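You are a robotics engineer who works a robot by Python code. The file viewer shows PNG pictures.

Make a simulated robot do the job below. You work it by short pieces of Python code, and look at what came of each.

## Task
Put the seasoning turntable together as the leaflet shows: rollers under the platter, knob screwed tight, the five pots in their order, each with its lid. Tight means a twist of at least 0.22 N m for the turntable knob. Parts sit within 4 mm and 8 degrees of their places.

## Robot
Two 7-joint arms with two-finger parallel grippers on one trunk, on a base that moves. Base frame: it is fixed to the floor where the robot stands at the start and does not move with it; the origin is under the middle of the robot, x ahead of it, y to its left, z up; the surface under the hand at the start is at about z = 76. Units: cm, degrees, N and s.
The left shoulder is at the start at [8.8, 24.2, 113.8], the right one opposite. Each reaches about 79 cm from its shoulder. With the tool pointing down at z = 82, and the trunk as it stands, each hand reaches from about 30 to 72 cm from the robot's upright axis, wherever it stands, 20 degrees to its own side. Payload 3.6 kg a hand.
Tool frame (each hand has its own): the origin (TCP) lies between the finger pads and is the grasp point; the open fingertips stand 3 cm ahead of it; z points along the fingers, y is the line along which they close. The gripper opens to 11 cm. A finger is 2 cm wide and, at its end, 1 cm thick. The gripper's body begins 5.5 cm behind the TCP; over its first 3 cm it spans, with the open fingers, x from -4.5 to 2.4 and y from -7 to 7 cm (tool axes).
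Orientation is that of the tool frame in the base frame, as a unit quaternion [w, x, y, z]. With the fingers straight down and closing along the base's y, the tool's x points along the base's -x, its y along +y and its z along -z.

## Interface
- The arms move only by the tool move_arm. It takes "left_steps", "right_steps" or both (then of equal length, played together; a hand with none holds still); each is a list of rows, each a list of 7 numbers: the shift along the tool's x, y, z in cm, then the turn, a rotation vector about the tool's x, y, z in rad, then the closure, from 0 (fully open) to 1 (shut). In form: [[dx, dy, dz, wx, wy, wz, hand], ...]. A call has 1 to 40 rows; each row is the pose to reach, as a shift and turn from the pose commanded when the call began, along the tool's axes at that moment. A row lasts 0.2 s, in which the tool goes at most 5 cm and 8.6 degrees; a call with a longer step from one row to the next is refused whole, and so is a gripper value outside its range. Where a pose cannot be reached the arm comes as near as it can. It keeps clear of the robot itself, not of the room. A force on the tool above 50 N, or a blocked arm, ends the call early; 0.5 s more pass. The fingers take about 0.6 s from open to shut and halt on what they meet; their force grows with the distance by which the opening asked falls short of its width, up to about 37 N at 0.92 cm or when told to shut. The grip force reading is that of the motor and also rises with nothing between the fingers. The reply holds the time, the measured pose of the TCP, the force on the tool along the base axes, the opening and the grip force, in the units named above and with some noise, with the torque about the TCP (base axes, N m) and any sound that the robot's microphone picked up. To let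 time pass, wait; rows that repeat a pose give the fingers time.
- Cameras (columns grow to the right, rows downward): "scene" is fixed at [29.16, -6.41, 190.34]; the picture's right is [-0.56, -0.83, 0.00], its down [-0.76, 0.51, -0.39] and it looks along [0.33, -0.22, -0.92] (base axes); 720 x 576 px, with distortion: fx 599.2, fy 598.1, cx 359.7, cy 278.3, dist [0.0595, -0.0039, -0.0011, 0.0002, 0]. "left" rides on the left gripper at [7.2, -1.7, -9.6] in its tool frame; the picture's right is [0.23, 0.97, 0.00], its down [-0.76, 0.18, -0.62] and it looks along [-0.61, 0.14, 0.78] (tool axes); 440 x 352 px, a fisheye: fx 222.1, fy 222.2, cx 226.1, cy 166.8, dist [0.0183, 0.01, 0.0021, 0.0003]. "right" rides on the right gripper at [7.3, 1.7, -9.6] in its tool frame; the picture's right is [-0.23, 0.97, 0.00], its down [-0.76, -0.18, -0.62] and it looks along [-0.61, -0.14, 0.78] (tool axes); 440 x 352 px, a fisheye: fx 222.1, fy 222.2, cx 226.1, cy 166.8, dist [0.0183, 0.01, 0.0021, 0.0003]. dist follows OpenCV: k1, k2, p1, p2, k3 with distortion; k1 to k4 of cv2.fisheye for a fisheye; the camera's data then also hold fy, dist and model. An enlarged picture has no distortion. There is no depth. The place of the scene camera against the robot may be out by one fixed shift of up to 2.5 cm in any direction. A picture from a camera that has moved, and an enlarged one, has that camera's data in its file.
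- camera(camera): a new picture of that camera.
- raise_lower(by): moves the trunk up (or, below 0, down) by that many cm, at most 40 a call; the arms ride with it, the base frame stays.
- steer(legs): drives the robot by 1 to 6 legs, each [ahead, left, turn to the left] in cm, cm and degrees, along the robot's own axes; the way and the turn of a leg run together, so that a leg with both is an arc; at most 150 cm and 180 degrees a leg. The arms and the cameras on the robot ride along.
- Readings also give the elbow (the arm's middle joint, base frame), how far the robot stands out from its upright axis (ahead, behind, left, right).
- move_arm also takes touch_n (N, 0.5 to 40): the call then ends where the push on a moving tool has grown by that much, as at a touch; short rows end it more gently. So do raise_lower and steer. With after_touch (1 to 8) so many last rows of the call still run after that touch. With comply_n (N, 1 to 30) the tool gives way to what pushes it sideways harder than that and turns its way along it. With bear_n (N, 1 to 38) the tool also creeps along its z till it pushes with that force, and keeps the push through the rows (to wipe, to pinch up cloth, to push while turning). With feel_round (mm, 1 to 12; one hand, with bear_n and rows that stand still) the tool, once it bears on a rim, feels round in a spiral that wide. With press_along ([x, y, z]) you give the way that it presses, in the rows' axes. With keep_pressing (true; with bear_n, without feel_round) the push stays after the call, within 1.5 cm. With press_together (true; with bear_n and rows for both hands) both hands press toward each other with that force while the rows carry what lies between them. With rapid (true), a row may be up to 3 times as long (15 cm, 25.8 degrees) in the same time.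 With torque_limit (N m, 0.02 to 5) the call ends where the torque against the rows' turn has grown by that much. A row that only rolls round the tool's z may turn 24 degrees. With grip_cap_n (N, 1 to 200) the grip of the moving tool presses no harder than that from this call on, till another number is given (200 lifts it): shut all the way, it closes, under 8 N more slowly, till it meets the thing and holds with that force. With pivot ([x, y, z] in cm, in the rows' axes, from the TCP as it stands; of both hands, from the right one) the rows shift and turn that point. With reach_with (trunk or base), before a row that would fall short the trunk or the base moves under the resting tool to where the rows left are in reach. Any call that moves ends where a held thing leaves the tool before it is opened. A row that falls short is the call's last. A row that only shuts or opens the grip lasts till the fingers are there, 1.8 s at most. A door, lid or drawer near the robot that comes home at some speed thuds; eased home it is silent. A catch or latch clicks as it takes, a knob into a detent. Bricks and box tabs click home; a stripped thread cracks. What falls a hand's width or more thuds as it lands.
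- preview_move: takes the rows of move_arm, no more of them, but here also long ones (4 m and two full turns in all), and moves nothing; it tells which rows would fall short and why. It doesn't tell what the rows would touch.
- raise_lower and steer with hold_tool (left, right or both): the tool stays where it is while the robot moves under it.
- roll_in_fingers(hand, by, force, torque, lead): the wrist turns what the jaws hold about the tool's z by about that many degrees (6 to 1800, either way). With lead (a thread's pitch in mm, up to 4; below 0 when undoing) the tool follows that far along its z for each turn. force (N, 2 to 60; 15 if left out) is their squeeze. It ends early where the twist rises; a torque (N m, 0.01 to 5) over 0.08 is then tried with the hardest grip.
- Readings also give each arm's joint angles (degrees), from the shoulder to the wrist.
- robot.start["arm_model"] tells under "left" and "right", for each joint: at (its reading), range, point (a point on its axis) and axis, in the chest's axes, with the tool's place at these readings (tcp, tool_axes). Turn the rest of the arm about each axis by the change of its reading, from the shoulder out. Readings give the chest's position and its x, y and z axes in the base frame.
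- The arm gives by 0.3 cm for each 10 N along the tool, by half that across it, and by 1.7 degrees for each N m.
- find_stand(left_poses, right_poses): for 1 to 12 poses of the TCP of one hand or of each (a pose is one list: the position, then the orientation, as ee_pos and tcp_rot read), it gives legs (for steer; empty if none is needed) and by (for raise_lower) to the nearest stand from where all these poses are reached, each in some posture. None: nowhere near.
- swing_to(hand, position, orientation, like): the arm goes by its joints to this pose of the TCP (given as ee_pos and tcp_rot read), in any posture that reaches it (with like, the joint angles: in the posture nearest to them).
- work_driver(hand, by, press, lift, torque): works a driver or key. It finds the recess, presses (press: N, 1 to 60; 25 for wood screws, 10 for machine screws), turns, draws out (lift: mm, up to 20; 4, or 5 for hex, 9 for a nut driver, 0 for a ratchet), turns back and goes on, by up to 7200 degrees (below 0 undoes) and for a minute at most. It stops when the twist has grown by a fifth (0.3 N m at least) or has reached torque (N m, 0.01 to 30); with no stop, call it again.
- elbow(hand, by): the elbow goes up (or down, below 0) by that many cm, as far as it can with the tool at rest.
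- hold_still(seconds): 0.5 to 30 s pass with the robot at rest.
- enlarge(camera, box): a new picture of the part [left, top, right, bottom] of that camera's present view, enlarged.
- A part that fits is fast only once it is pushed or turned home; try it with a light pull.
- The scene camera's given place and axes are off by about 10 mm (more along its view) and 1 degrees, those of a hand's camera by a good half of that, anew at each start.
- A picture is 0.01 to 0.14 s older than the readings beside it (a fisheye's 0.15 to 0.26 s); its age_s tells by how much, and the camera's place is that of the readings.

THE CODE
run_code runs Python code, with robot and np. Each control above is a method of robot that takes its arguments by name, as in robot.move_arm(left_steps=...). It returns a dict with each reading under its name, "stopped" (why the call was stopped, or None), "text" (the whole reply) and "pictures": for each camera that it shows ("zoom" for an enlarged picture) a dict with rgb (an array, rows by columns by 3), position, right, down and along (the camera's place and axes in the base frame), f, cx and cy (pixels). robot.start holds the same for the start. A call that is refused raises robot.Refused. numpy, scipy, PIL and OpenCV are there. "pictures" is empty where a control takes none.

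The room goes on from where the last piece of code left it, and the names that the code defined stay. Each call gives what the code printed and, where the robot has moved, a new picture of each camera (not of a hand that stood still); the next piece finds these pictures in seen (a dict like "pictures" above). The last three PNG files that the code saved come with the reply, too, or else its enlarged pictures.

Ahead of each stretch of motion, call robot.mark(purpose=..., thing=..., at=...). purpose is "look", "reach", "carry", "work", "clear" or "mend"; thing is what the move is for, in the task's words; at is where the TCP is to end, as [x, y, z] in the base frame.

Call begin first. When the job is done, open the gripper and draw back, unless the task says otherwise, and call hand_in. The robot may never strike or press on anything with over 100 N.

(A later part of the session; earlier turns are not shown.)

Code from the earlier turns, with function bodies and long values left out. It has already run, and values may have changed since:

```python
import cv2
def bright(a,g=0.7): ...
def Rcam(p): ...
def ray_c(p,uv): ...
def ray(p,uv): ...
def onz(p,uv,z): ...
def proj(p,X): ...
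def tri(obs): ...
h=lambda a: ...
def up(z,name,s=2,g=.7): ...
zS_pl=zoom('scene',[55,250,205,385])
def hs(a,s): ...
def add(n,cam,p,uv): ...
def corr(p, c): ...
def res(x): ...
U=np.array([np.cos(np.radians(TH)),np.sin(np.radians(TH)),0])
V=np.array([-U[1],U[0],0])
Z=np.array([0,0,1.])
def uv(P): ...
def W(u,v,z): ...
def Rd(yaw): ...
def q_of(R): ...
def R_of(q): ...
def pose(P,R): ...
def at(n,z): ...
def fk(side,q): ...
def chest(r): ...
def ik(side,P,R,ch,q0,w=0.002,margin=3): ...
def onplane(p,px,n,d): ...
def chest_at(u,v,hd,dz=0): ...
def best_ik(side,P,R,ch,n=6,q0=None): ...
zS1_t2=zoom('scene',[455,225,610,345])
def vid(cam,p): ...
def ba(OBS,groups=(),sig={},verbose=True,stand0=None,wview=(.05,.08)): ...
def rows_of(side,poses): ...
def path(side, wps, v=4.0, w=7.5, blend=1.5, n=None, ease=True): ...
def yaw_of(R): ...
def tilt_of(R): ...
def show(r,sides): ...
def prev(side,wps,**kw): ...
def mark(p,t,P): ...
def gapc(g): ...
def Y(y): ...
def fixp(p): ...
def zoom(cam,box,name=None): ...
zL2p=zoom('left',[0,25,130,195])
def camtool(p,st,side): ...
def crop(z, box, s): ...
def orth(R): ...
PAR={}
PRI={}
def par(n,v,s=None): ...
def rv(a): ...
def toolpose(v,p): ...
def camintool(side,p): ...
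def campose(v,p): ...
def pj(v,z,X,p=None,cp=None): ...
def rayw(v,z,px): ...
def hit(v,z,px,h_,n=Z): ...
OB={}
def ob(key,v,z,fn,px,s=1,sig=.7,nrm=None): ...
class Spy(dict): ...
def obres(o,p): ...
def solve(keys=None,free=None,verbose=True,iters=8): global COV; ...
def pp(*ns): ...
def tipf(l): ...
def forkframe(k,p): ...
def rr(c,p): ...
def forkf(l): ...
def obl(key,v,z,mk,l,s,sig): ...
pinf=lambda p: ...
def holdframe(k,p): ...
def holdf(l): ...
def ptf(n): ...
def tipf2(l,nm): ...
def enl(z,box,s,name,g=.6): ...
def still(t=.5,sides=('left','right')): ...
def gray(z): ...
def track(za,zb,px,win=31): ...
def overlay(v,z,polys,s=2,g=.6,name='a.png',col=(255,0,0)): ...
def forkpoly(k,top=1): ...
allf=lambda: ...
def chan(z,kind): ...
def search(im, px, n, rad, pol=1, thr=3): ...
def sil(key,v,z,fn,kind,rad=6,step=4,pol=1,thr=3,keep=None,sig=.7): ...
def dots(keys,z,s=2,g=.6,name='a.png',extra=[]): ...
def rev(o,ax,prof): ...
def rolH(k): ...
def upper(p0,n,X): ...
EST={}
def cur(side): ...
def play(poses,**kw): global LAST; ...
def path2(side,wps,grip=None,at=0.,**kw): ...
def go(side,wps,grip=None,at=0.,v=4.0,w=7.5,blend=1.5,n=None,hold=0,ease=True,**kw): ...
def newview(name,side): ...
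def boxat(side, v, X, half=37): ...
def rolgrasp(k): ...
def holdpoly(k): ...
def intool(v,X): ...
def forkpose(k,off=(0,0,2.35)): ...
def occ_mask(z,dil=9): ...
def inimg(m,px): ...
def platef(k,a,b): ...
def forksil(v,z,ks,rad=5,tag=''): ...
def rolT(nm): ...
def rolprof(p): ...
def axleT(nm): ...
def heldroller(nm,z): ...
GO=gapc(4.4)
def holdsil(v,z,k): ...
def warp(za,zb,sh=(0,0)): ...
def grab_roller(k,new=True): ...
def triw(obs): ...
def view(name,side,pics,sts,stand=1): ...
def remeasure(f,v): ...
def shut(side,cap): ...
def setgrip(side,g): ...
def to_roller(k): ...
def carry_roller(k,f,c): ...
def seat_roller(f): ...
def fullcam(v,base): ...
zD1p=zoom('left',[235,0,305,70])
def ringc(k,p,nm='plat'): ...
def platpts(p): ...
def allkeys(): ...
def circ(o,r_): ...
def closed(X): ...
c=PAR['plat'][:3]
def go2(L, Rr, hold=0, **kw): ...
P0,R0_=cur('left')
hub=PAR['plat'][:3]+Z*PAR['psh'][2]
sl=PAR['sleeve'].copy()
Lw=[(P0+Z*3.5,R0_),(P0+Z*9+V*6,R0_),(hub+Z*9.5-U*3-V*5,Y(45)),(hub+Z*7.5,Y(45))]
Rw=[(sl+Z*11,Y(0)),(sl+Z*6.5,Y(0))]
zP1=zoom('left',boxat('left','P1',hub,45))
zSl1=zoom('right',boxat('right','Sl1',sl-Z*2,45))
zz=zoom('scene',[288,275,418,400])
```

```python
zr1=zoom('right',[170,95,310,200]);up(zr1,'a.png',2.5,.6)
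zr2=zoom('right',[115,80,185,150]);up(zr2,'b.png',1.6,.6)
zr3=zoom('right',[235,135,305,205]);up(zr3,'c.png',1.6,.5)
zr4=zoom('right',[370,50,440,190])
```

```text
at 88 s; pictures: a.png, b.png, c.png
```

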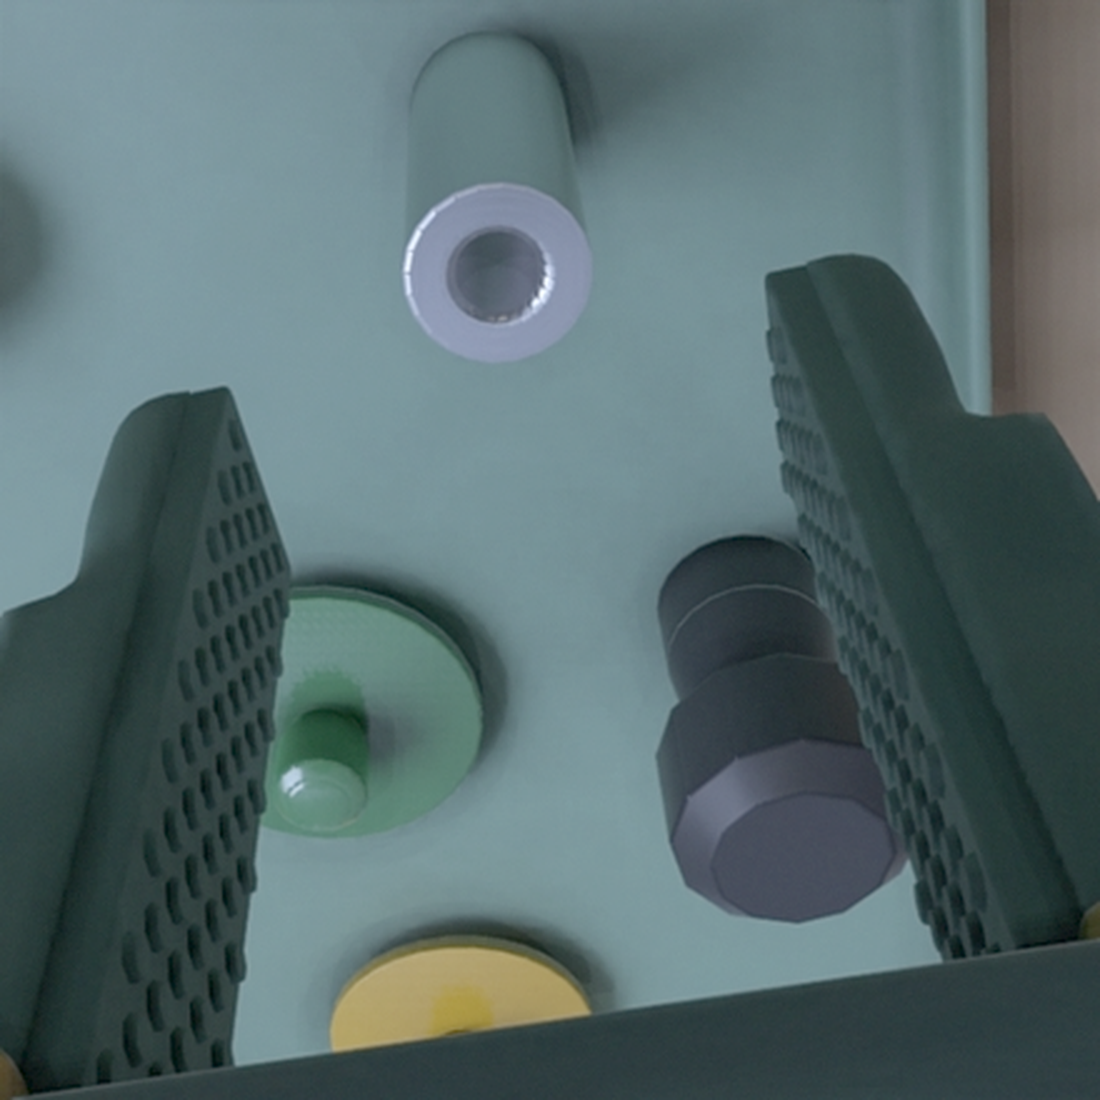

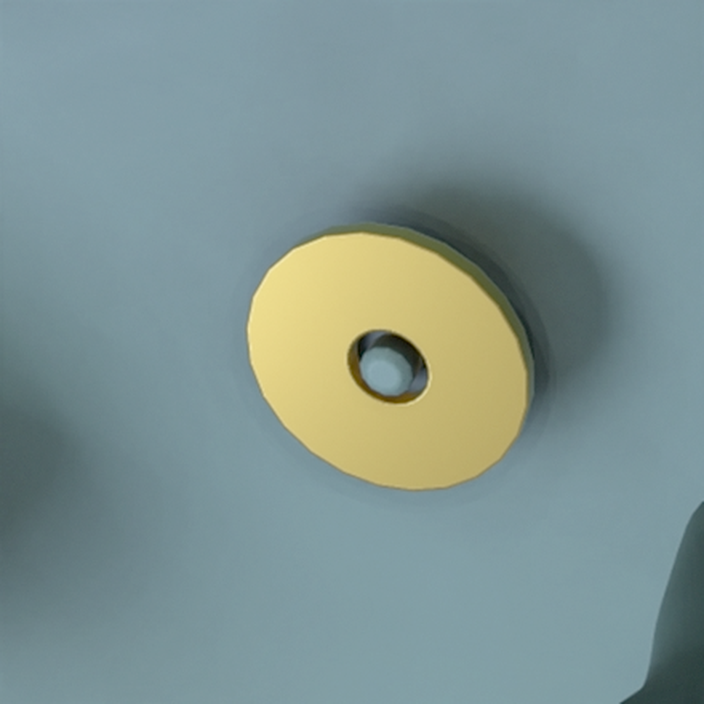

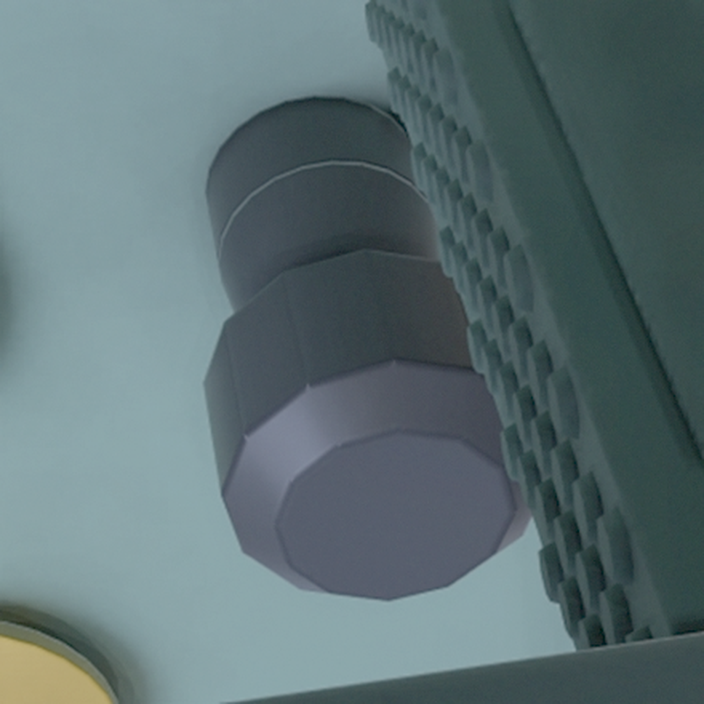

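```python
ob('tr3','right',zr1,tipf([(1,-1,4.41),(-1,-1,4.41),(1,1,4.41)]),[(229,386),(291,573),(765,275)],2.5,.8)
ob('slSl1','Sl1',zSl1,ptf('sleeve'),[(429,558)],2,1);ob('knSl1','Sl1',zr3,ptf('knob'),[(396,516)],1.6,2);ob('waSl1','Sl1',zr2,ptf('washer'),[(389,366)],1.6,1.5)
ob('hubP1','P1',zP1,lambda p:(p['plat'][:3]+Z*p['psh'][2])[None],[(414,478)],2,1.5)
solve(allkeys(),verbose=False)
par('wsh',[1.6,.47,.25]);par('ssh',[1.,5.]);par('ring',[3.0,2.65])
def notf(z,d=9):
    m=occ_mask(z,d);return lambda p0,n,X:~inimg(m,p0)
hubtop=lambda p,nm='plat':p[nm][:3]+Z*p['psh'][2]
zP1b=zoom('left',[100,0,350,200])
for rad in(6,3):
    sil('waE','Sl1',zr2,lambda p:circ(p['washer'],p['wsh'][0]),'gray',rad,5)
    sil('waI','Sl1',zr2,lambda p:circ(p['washer'],p['wsh'][1]),'dark',rad,4)
    sil('waS','S',zS1_t2,lambda p:circ(p['washer'],p['wsh'][0]),'gray',3,4)
    sil('slE','Sl1',zSl1,lambda p:circ(p['sleeve']-Z*.04,p['ssh'][0]),'blue',rad,5)
    sil('slS','S',zS1_t2,lambda p:circ(p['sleeve']-Z*.04,p['ssh'][0]),'blue',3,3)
    sil('hubE','P1',zP1,lambda p:circ(hubtop(p),p['psh'][3]),'gray',rad+3,5,thr=1.5)
    sil('hubI','P1',zP1,lambda p:circ(hubtop(p),p['psh'][4]),'dark',rad,5,thr=1.5)
    sil('hubS','S',zS_pl,lambda p:circ(hubtop(p),p['psh'][3]),'gray',3,3,thr=1.5)
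    sil('hubSI','S',zS_pl,lambda p:circ(hubtop(p),p['psh'][4]),'dark',3,3,thr=1.5)
    tm=cv2.dilate(((zP1b['rgb'][...,1].astype(int)-zP1b['rgb'][...,0])>3).astype(np.uint8),np.ones((5,5),np.uint8))>0
    for k in range(5):
        sil('rgS%d'%k,'S',zS_pl,lambda p,k=k:circ(ringc(k,p),p['ring'][0]),'gray',2,5,thr=1.5)
        sil('rgP%d'%k,'P1',zP1b,lambda p,k=k:circ(ringc(k,p),p['ring'][0]),'gray',3,4,thr=1.5,keep=lambda p0,n,X:~inimg(tm,p0))
    sil('rimS','S',zS_pl,lambda p:circ(p['plat'][:3],p['psh'][5]),'orange',rad+2,8,keep=lambda p0,n,X:n@np.array([.75,.66])<-.2)
    sil('rimP','P1',zP1b,lambda p:circ(p['plat'][:3],p['psh'][5]),'orange',rad+2,8,keep=lambda p0,n,X:p0[:,1]<230)
    solve(allkeys(),verbose=rad==3)
pp('plat','psh','ring','sleeve','ssh','washer','wsh','knob','right','left','tip','v_P1','v_Sl1','disc')
dots(['hubE','hubI'],zP1);dots(['rgP%d'%k for k in range(5)]+['rimP'],zP1b,2.5,name='b.png');dots(['slE'],zSl1,name='c.png',extra=[('Sl1',closed(circ(PAR['sleeve']-Z*5,1)))])
```

```text
rms>1.5: {'pot_rR0328': 2.0, 'lid_bR0328': 1.6, 'knobR1832n': 1.7, 'fsC1C1': 1.9, 'fsA1A1': 2.1, 'plL2': 1.6}
plat [85.322, 5.758, 78.461, 165.859] +- [0.05, 0.04, 0.1, 0.06]
psh [7.796, 0.843, 1.741, 1.993, 1.061, 11.494] +- [0.01, 0.05, 0.05, 0.0, 0.0, 0.02]
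ring [2.996, 2.65] +- [0.01, 1000.0]
sleeve [44.901, -52.562, 81.386] +- [0.04, 0.04, 0.08]
ssh [1.002, 5.0] +- [0.0, 1000.0]
washer [42.74, -60.768, 77.754] +- [0.04, 0.06, 0.1]
wsh [1.569, 0.448, 0.25] +- [0.01, 0.0, 1000.0]
knob [53.808, -52.432, 81.957] +- [0.05, 0.04, 0.09]
right [-0.677, 0.329, 0.371, -0.169, 0.035, -0.399] +- [0.03, 0.03, 0.05, 0.1, 0.1, 0.07]
left [-0.205, -0.321, -0.101, -0.656, 0.183, 0.237] +- [0.02, 0.03, 0.05, 0.06, 0.06, 0.05]
tip [0.957, 2.998, 0.084] +- [0.01, 0.03, 0.01]
v_P1 [-0.081, 0.021, 0.036, 0.09, 0.109, -0.039] +- [0.04, 0.03, 0.05, 0.08, 0.08, 0.07]
v_Sl1 [0.068, 0.093, -0.055, 0.013, 0.004, -0.002] +- [0.04, 0.04, 0.05, 0.09, 0.09, 0.09]
disc [58.889, -28.043, 77.605, 14.169, 8.49] +- [0.02, 0.02, 0.05, 0.05, 0.01]
at 88 s; pictures: a.png, b.png, c.png
```

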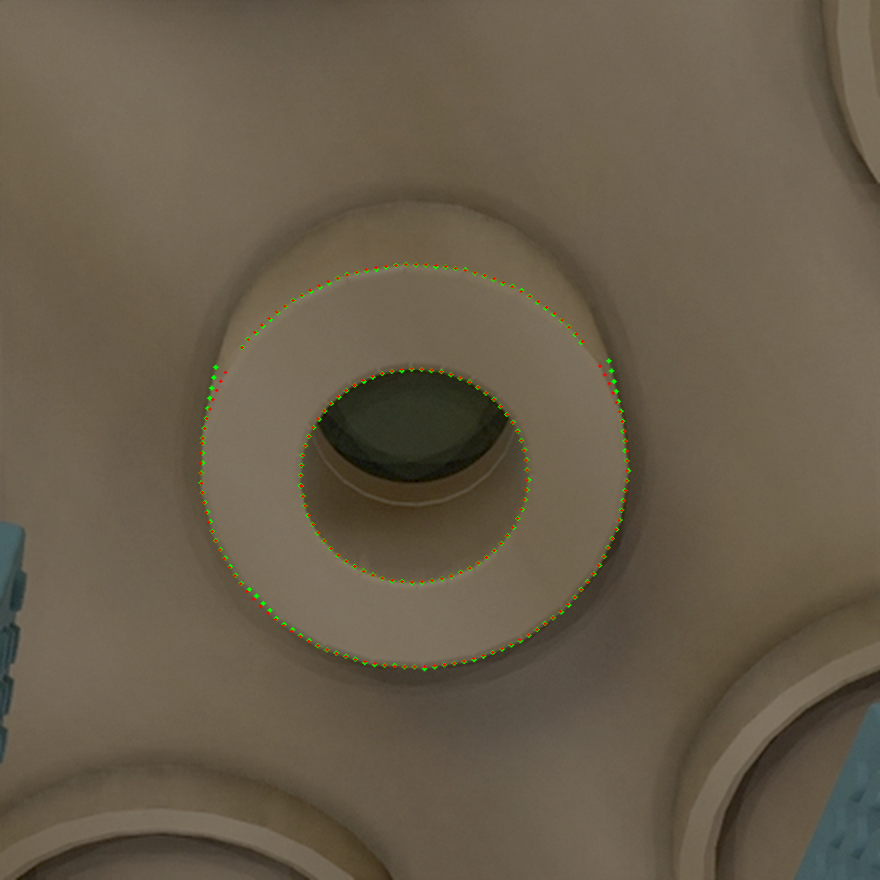

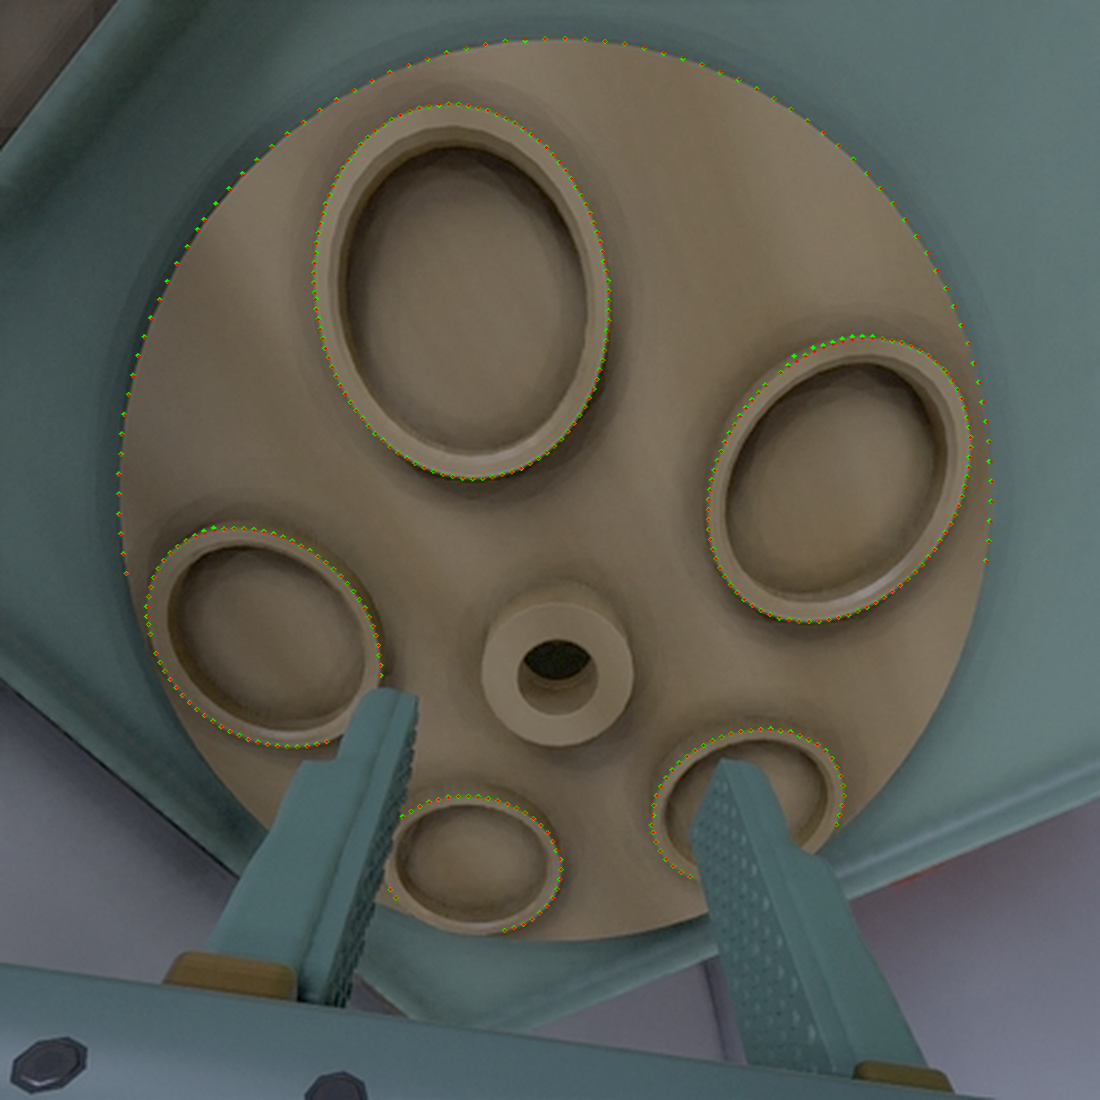

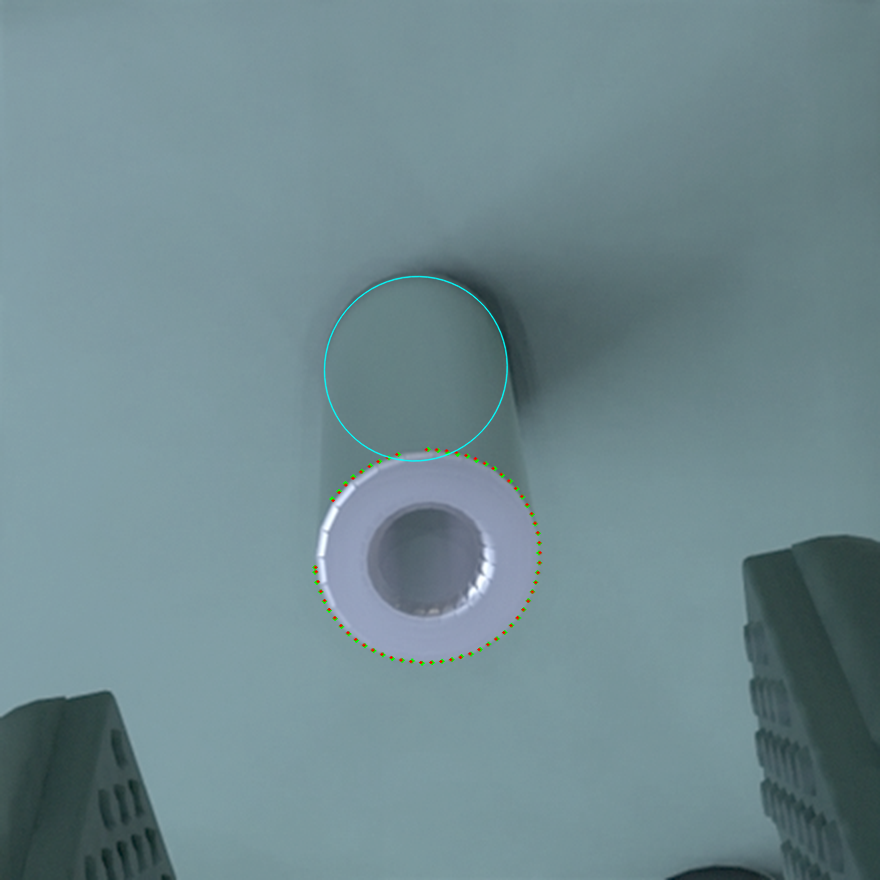

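```python
sl=PAR['sleeve'].copy();Pg=sl+Z*.8
mark('reach','sleeve',Pg)
go('right',[(Pg+Z*3.2,Y(0)),(Pg,Y(0))],v=2.2,blend=.5,hold=1)
newview('Sl2','right');zSl2=zoom('right',boxat('right','Sl2',sl-Z*2,50))
for rad in(14,4):
    sil('slE2','Sl2',zSl2,lambda p:circ(p['sleeve']-Z*.04,p['ssh'][0]),'blue',rad,5);solve(['slE2'],['v_Sl2'],verbose=False)
csl=intool('Sl2',sl);print('sleeve top in tool',csl,PAR['v_Sl2'])
dots(['slE2'],zSl2,extra=[('Sl2',closed(circ(sl-Z*5,1)))])
```

```text
right t 89.4 P [ 44.89 -52.65  82.28] uv [ 56.71 -39.63] yaw 0.0 tilt 0.1 F [-0.5, 0.6, -0.5] M [0.0, 0.02, 0.02] gap 4.41 grip 0.1 q [87.3, 73.5, -103.4, 136.4, 93.5, -89.2, 93.1]
  >> None ["right joints allow a turn about the tool's z of: [70.0, -260.0]"]
sleeve top in tool [0.   0.07 0.7 ] [-0.09  0.01 -0.17 -0.    0.02 -0.  ]
at 89 s; pictures: scene, right, a.png
```

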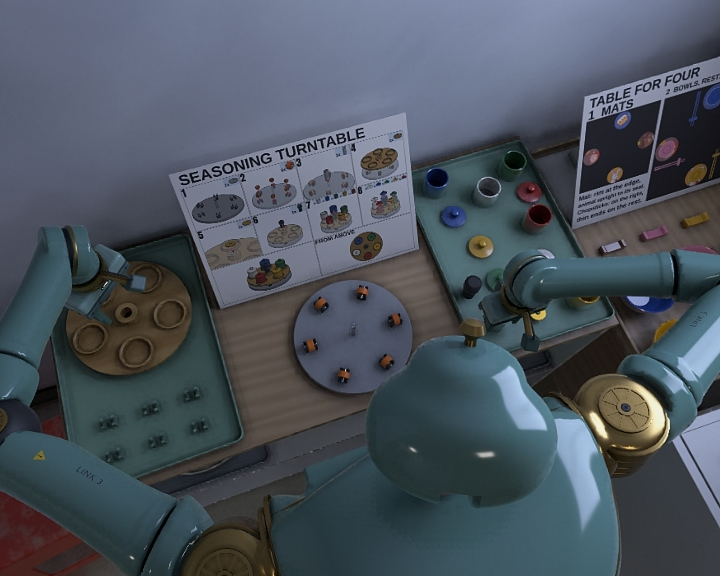

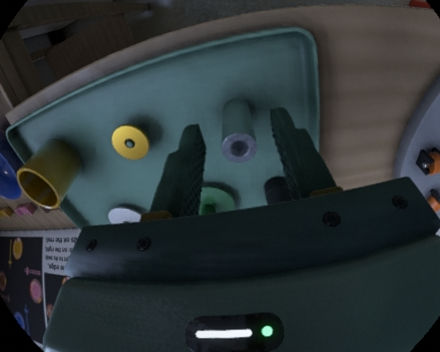

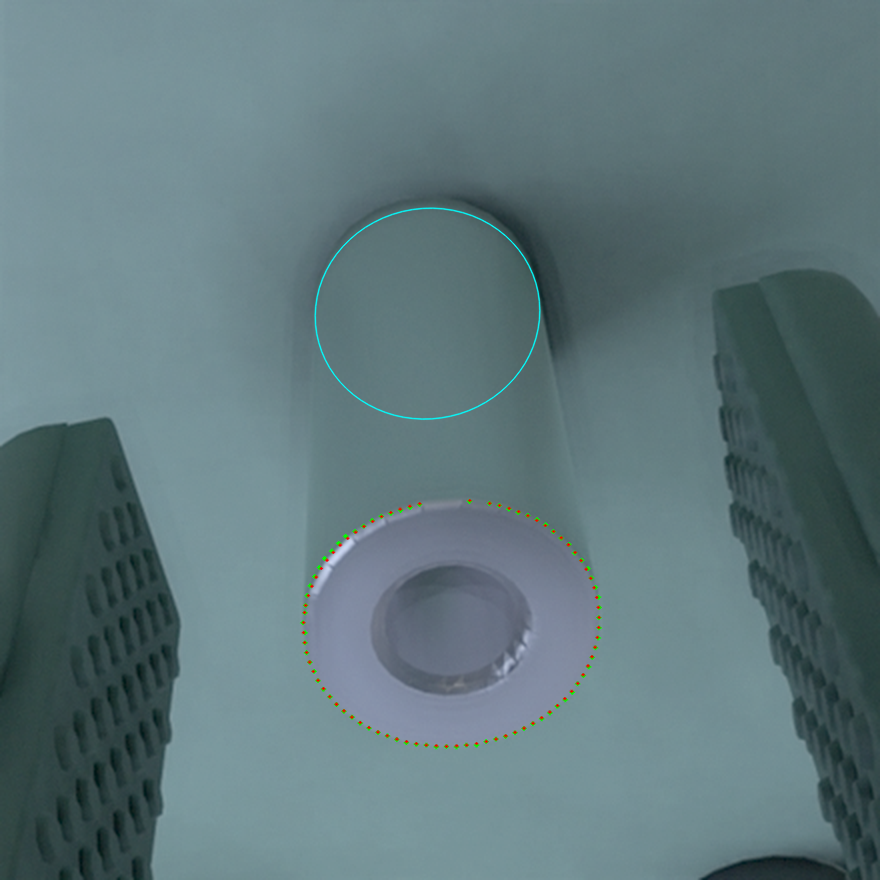

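```python
r=shut('right',15);assert 1.7<r['right_finger_gap']<2.1
pin=pinf(PAR)[0];P0,R0_=cur('right');Ph=pin+Z*(3.2+5+.75)
mark('carry','sleeve',pin-Z*PAR['pin'][0]+Z*5.75)
go('right',[(P0+Z*5,Y(0)),(P0+(Ph-P0)*.3+Z*6,Y(0)),(Ph+Z*1.5+(P0-Ph)*[.1,.1,0],Y(0)),(Ph,Y(0))],v=3.4,blend=1.2,hold=2)
newview('Sp1','right');zSp1=zoom('right',[185,65,290,170])
overlay('Sp1',zSp1,[closed(circ(pin,.31)),closed(circ(PAR['disc'][:3],.4))],2.5)
zSp1b=zoom('right',[120,0,340,170]);overlay('Sp1',zSp1b,allf(),2.5,name='b.png')
```

```text
right t 91.4 P [ 44.89 -52.63  82.09] uv [ 56.7  -39.62] yaw 0.1 tilt 0.1 F [1.2, 1.4, -1.0] M [0.06, -0.09, -0.01] gap 1.8 grip 14.6 q [87.2, 73.7, -103.2, 136.4, 93.7, -89.0, 92.7]
  >> None ["right joints allow a turn about the tool's z of: [70.0, -260.0]"]
right t 94.3 P [ 58.96 -28.12  93.09] uv [ 64.14 -12.35] yaw 0.0 tilt 0.4 F [0.4, -0.3, -0.8] M [0.0, 0.0, 0.04] gap 1.8 grip 14.5 q [106.0, 17.3, -97.1, 110.3, 123.2, -99.8, 123.7]
  >> None ["right joints allow a turn about the tool's z of: [100.0, -330.0]"]
at 94 s; pictures: scene, right, a.png, b.png
```

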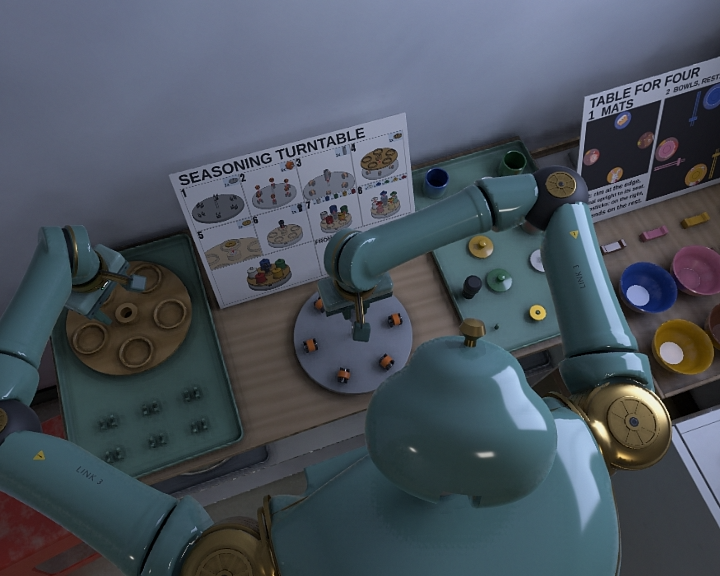

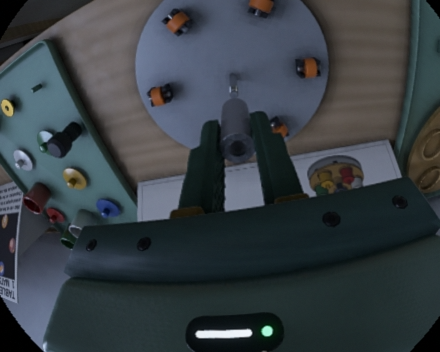

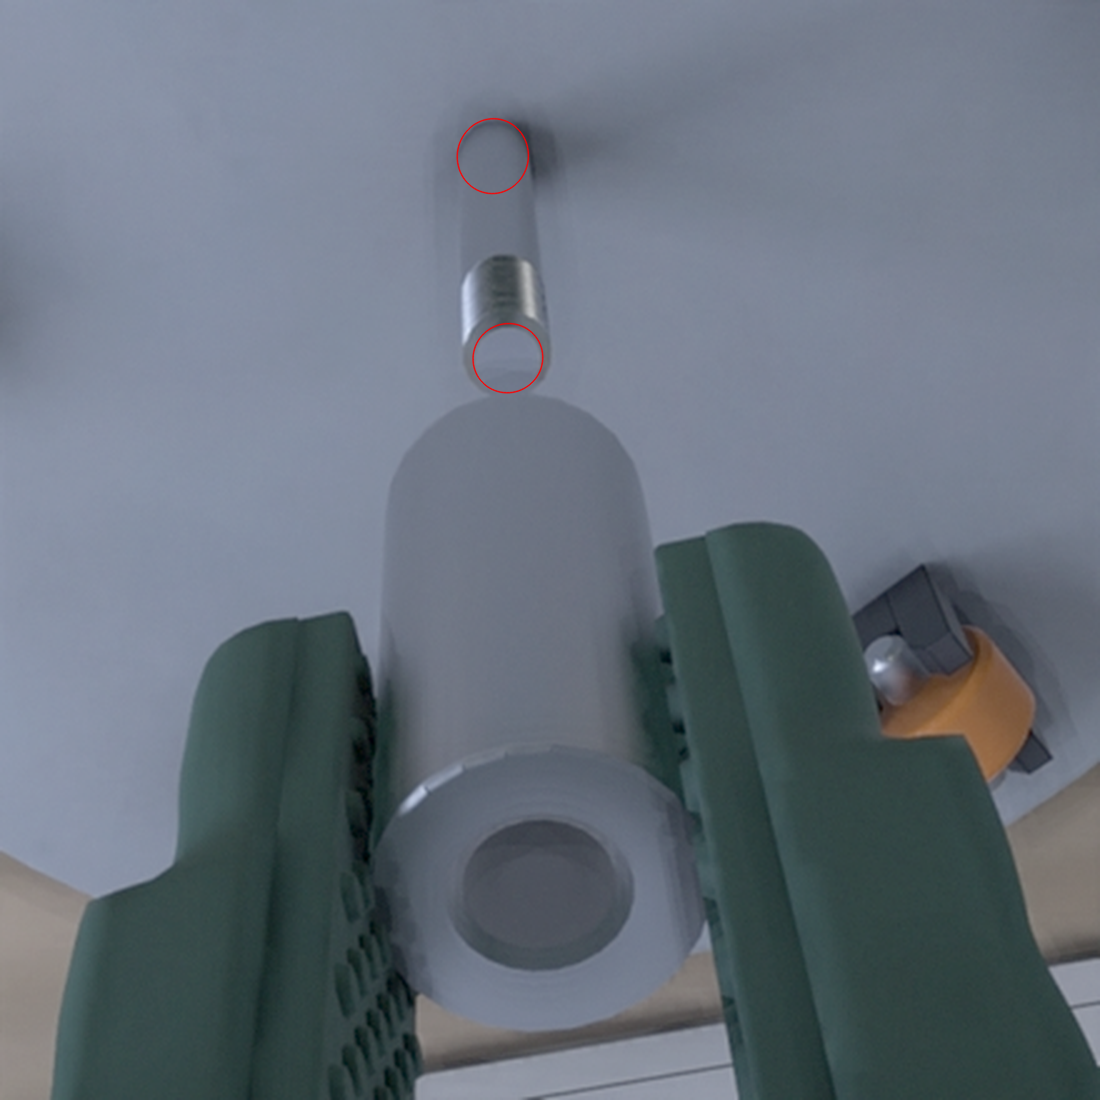

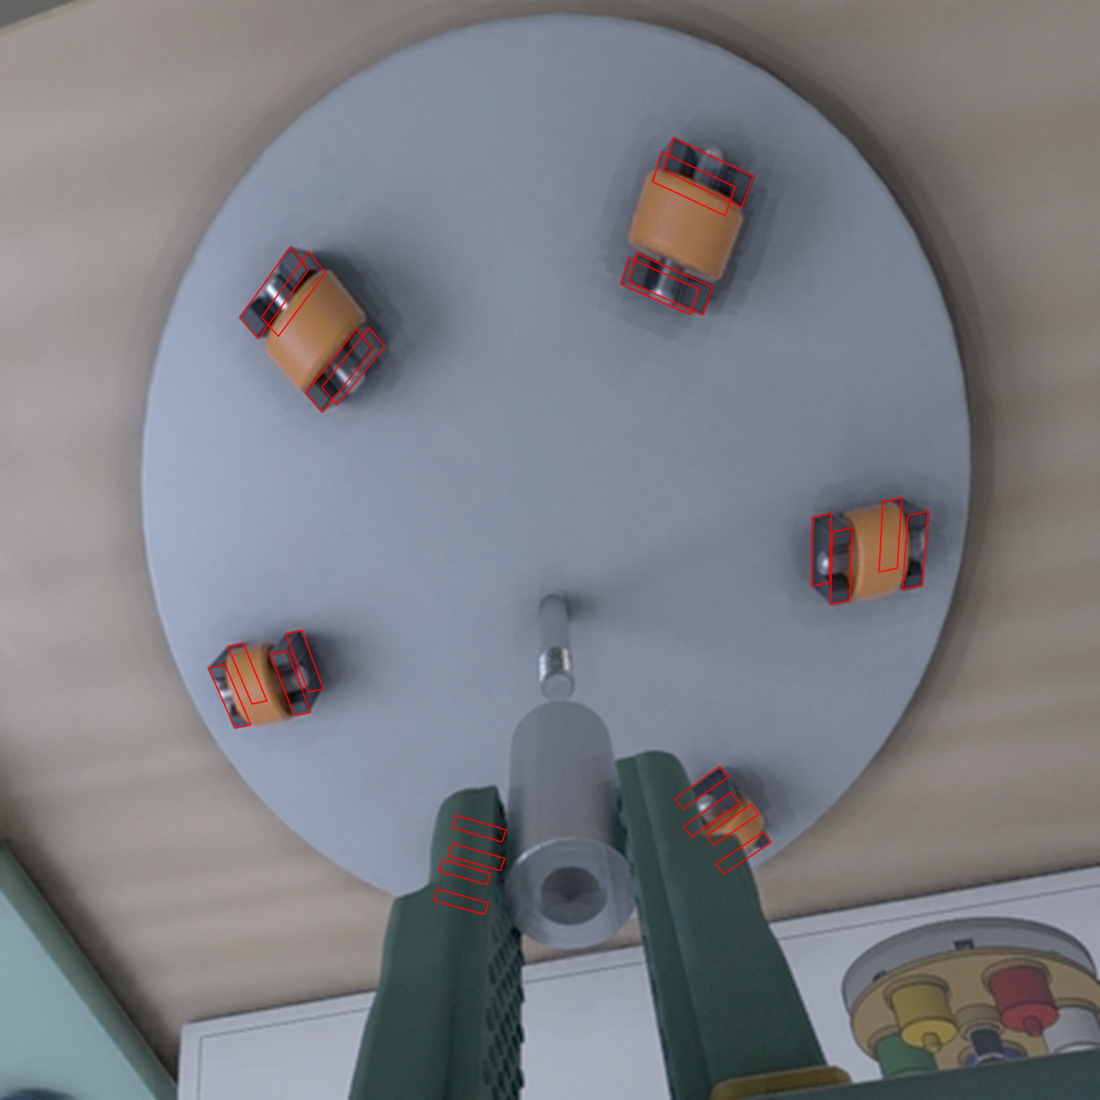

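```python
ob('pinSp1','Sp1',zSp1,pinf,[(507,360)],2.5,.7);forksil('Sp1',zSp1b,'BCDE',3)
par('hsl',[0,0,.7,0,0],[.2,.05,.05,1.5,.5])
def axT(c): ax=np.array([np.radians(c[3]),np.radians(c[4]),1]);return ax/np.linalg.norm(ax)
slT=lambda prof:(lambda p:rev(p['hsl'][:3],axT(p['hsl']),prof))
solve(allkeys(),verbose=False)
for rad in(8,4):
    sil('hsl1s','right',zSp1,slT([(.95,0),(1,.05),(1,4.95),(.95,5)]),'gray',rad,4,0,1.2,keep=lambda p0,n,X:(X[:,2]>3.6)|((X[:,2]<1)&(np.abs(X[:,1])<.6)))
    sil('hsl2s','right',zSp1,slT([(.55,0)]),'dark',rad,4,1,1.2,keep=lambda p0,n,X:n[:,1]>-.3)
    solve(['hsl1s','hsl2s'],['hsl'])
pp('hsl');print(PAR['v_Sp1'],PAR['right'])
dots(['hsl1s','hsl2s'],zSp1,2.5)
c=PAR['hsl'];bot=c[:3]+5*axT(c);print('bottom in tool',bot,'pin in tool',intool('Sp1',pinf(PAR)[0]),'disc',intool('Sp1',PAR['disc'][:3]))
```

```text
rms>1.5: {'hsl1s': 2.2, 'hsl2s': 2.0}
rms>1.5: {}
hsl [0.061, 0.002, 0.693, 0.802, 0.065] +- [0.03, 0.01, 0.04, 0.24, 0.09]
[-0.01  0.    0.   -0.05 -0.07  0.04] [-0.67  0.31  0.36 -0.26  0.03 -0.41]
bottom in tool [0.13 0.01 5.69] pin in tool [0.12 0.04 9.07] disc [ 0.1   0.03 15.44]
at 94 s; pictures: a.png
```

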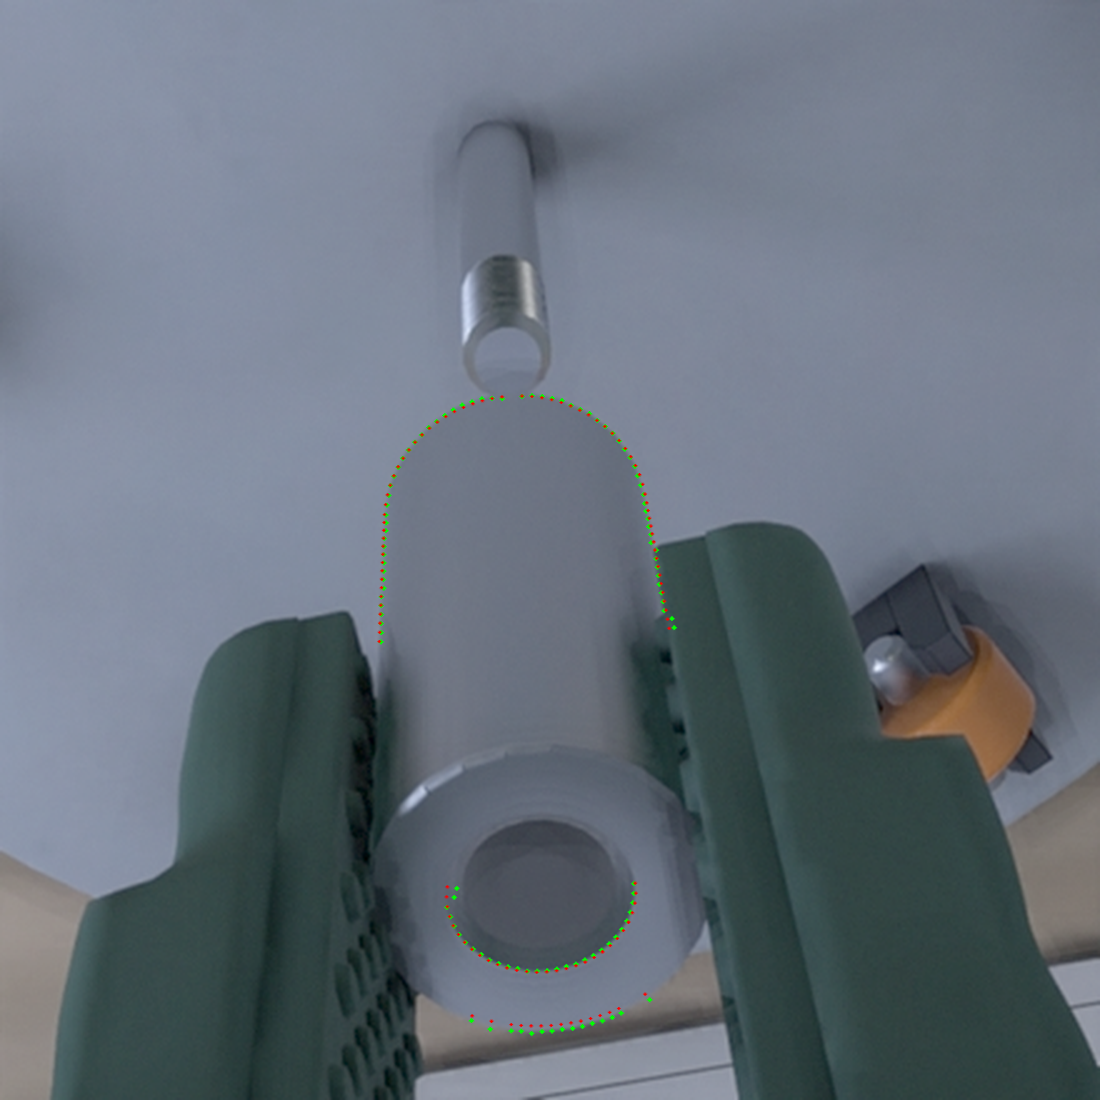

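```python
P0,R0_=cur('right');Pt=PAR['disc'][:3]-Y(0)@np.array([.1,.01,5.69])
mark('carry','sleeve',Pt)
r=go('right',[(Pt+Z*7.5,Y(0)),(Pt-Z*.3,Y(0))],v=.5,blend=.2,touch_n=6)
print('dz',cur('right')[0][2]-Pt[2]);z=zoom('right',[185,65,290,170]);up(z,'a.png',2,.6)
```

```text
right t 99.4 P [ 58.91 -28.12  83.37] uv [ 64.1  -12.36] yaw 0.0 tilt 0.3 F [-0.9, 0.5, -0.9] M [-0.01, 0.01, 0.01] gap 1.8 grip 14.1 q [93.4, 16.1, -101.8, 106.6, 106.9, -94.7, 121.4]
  >> stopped in row 22 (right hand): the force on the tool changed by as much as was asked; the commanded pose now lies on the row's line, as far along as the tool got ["right joints allow a turn about the tool's z of: [50.0, -310.0]", "stopped in row 22 (right hand): the force on the tool changed by as much as was asked; the commanded pose now lies on the row's line, as far along as the tool got"]
dz 0.05599489315066819
at 99 s; pictures: scene, right, a.png
```

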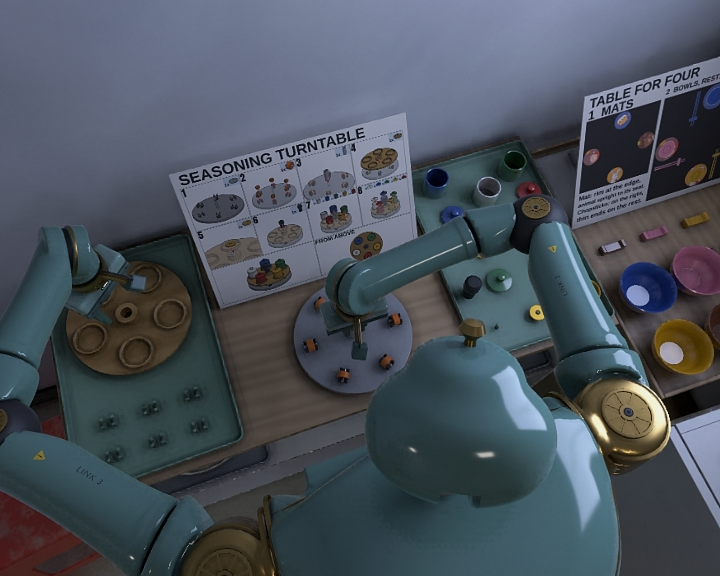

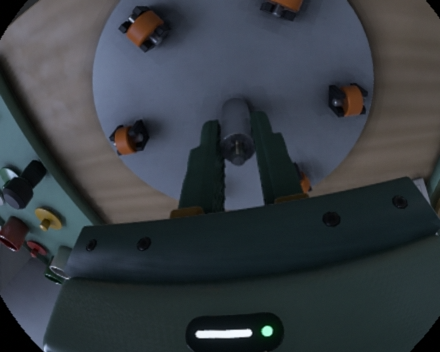

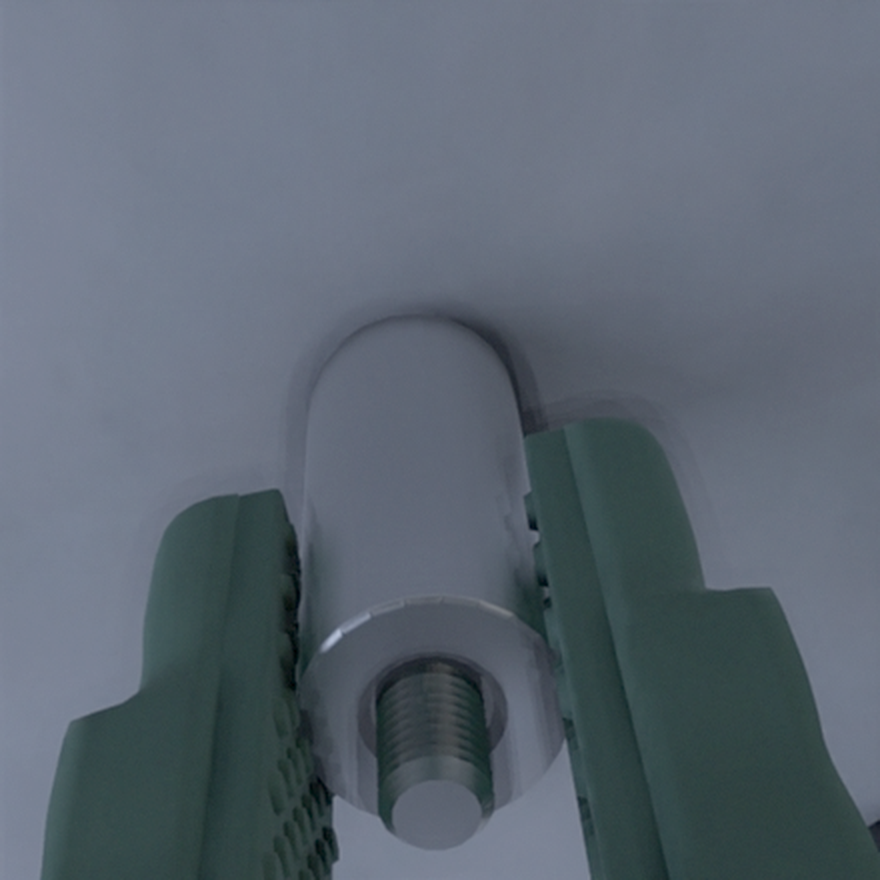

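```python
P0,R0_=cur('right');mark('clear','sleeve',P0+Z*6);setgrip('right',gapc(5.2))
wa=PAR['washer'].copy();hub=hubtop(PAR).copy();Pg=hub+Z*1.5
Rw=[(P0+Z*5.5,Y(0)),(P0+Z*7.5-V*6,Y(0)),(wa+Z*11.5+V*6,Y(0)),(wa+Z*7,Y(0))]
Lw=[(Pg+Z*3.5,Y(45)),(Pg,Y(45))]
print(EST)
mark('reach','platter and washer',Pg)
r=go2(dict(wps=Lw,blend=.5),dict(wps=Rw),hold=2)
newview('P2','left');newview('W1','right')
zP2=zoom('left',boxat('left','P2',hub,55));zW1=zoom('right',boxat('right','W1',wa,37))
for rad in(16,4):
    sil('hubE2','P2',zP2,lambda p:circ(hubtop(p),p['psh'][3]),'gray',rad,5,thr=1.5);sil('hubI2','P2',zP2,lambda p:circ(hubtop(p),p['psh'][4]),'dark',rad,5,thr=1.5)
    sil('waE1','W1',zW1,lambda p:circ(p['washer'],p['wsh'][0]),'yellow',rad,5,keep=lambda p0,n,X:n[:,1]>0);sil('waI1','W1',zW1,lambda p:circ(p['washer'],p['wsh'][1]),'dark',rad,4)
    solve(['hubE2','hubI2','waE1','waI1'],['v_P2','v_W1'])
chub=intool('P2',hub);print('hub in tool',chub,PAR['v_P2'],'washer in tool',intool('W1',wa),PAR['v_W1'])
dots(['hubE2','hubI2'],zP2);dots(['waE1','waI1'],zW1,name='b.png')
```

```text
right t 100.3 P [ 58.89 -28.16  83.37] uv [ 64.09 -12.41] yaw -0.1 tilt 0.2 F [-0.9, 1.2, 0.8] M [-0.01, 0.01, 0.01] gap 5.21 grip 0.1 q [93.4, 16.1, -101.8, 106.7, 106.9, -94.6, 121.4]
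  >> None ["right joints allow a turn about the tool's z of: [50.0, -310.0]"]
{'left': 'P1'}
left t 103.3 P [85.31  5.73 81.78] uv [81.11 27.05] yaw 45.0 tilt 0.4 F [0.0, -0.3, 0.2] M [-0.04, -0.01, -0.02] gap 6.07 grip 0.2 q [99.9, 46.3, -113.4, 69.9, -104.4, 78.5, -135.4]
right t 103.3 P [ 42.69 -60.63  84.75] uv [ 56.59 -47.91] yaw 0.0 tilt 0.2 F [0.8, 0.2, -1.0] M [-0.01, 0.01, -0.02] gap 5.21 grip 0.1 q [92.2, 89.0, -102.3, 133.0, 100.9, -88.9, 72.6]
  >> None ["left joints allow a turn about the tool's z of: [30.0, -310.0]", "right joints allow a turn about the tool's z of: [100.0, -240.0]"]
rms>1.5: {'waI1': 2.1}
rms>1.5: {}
hub in tool [ 0.03 -0.01  1.53] [0.01 0.06 0.   0.01 0.01 0.  ] washer in tool [ 0.05 -0.18  6.87] [ 0.16  0.14 -0.1   0.03 -0.03  0.  ]
at 103 s; pictures: scene, right, left, a.png, b.png
```

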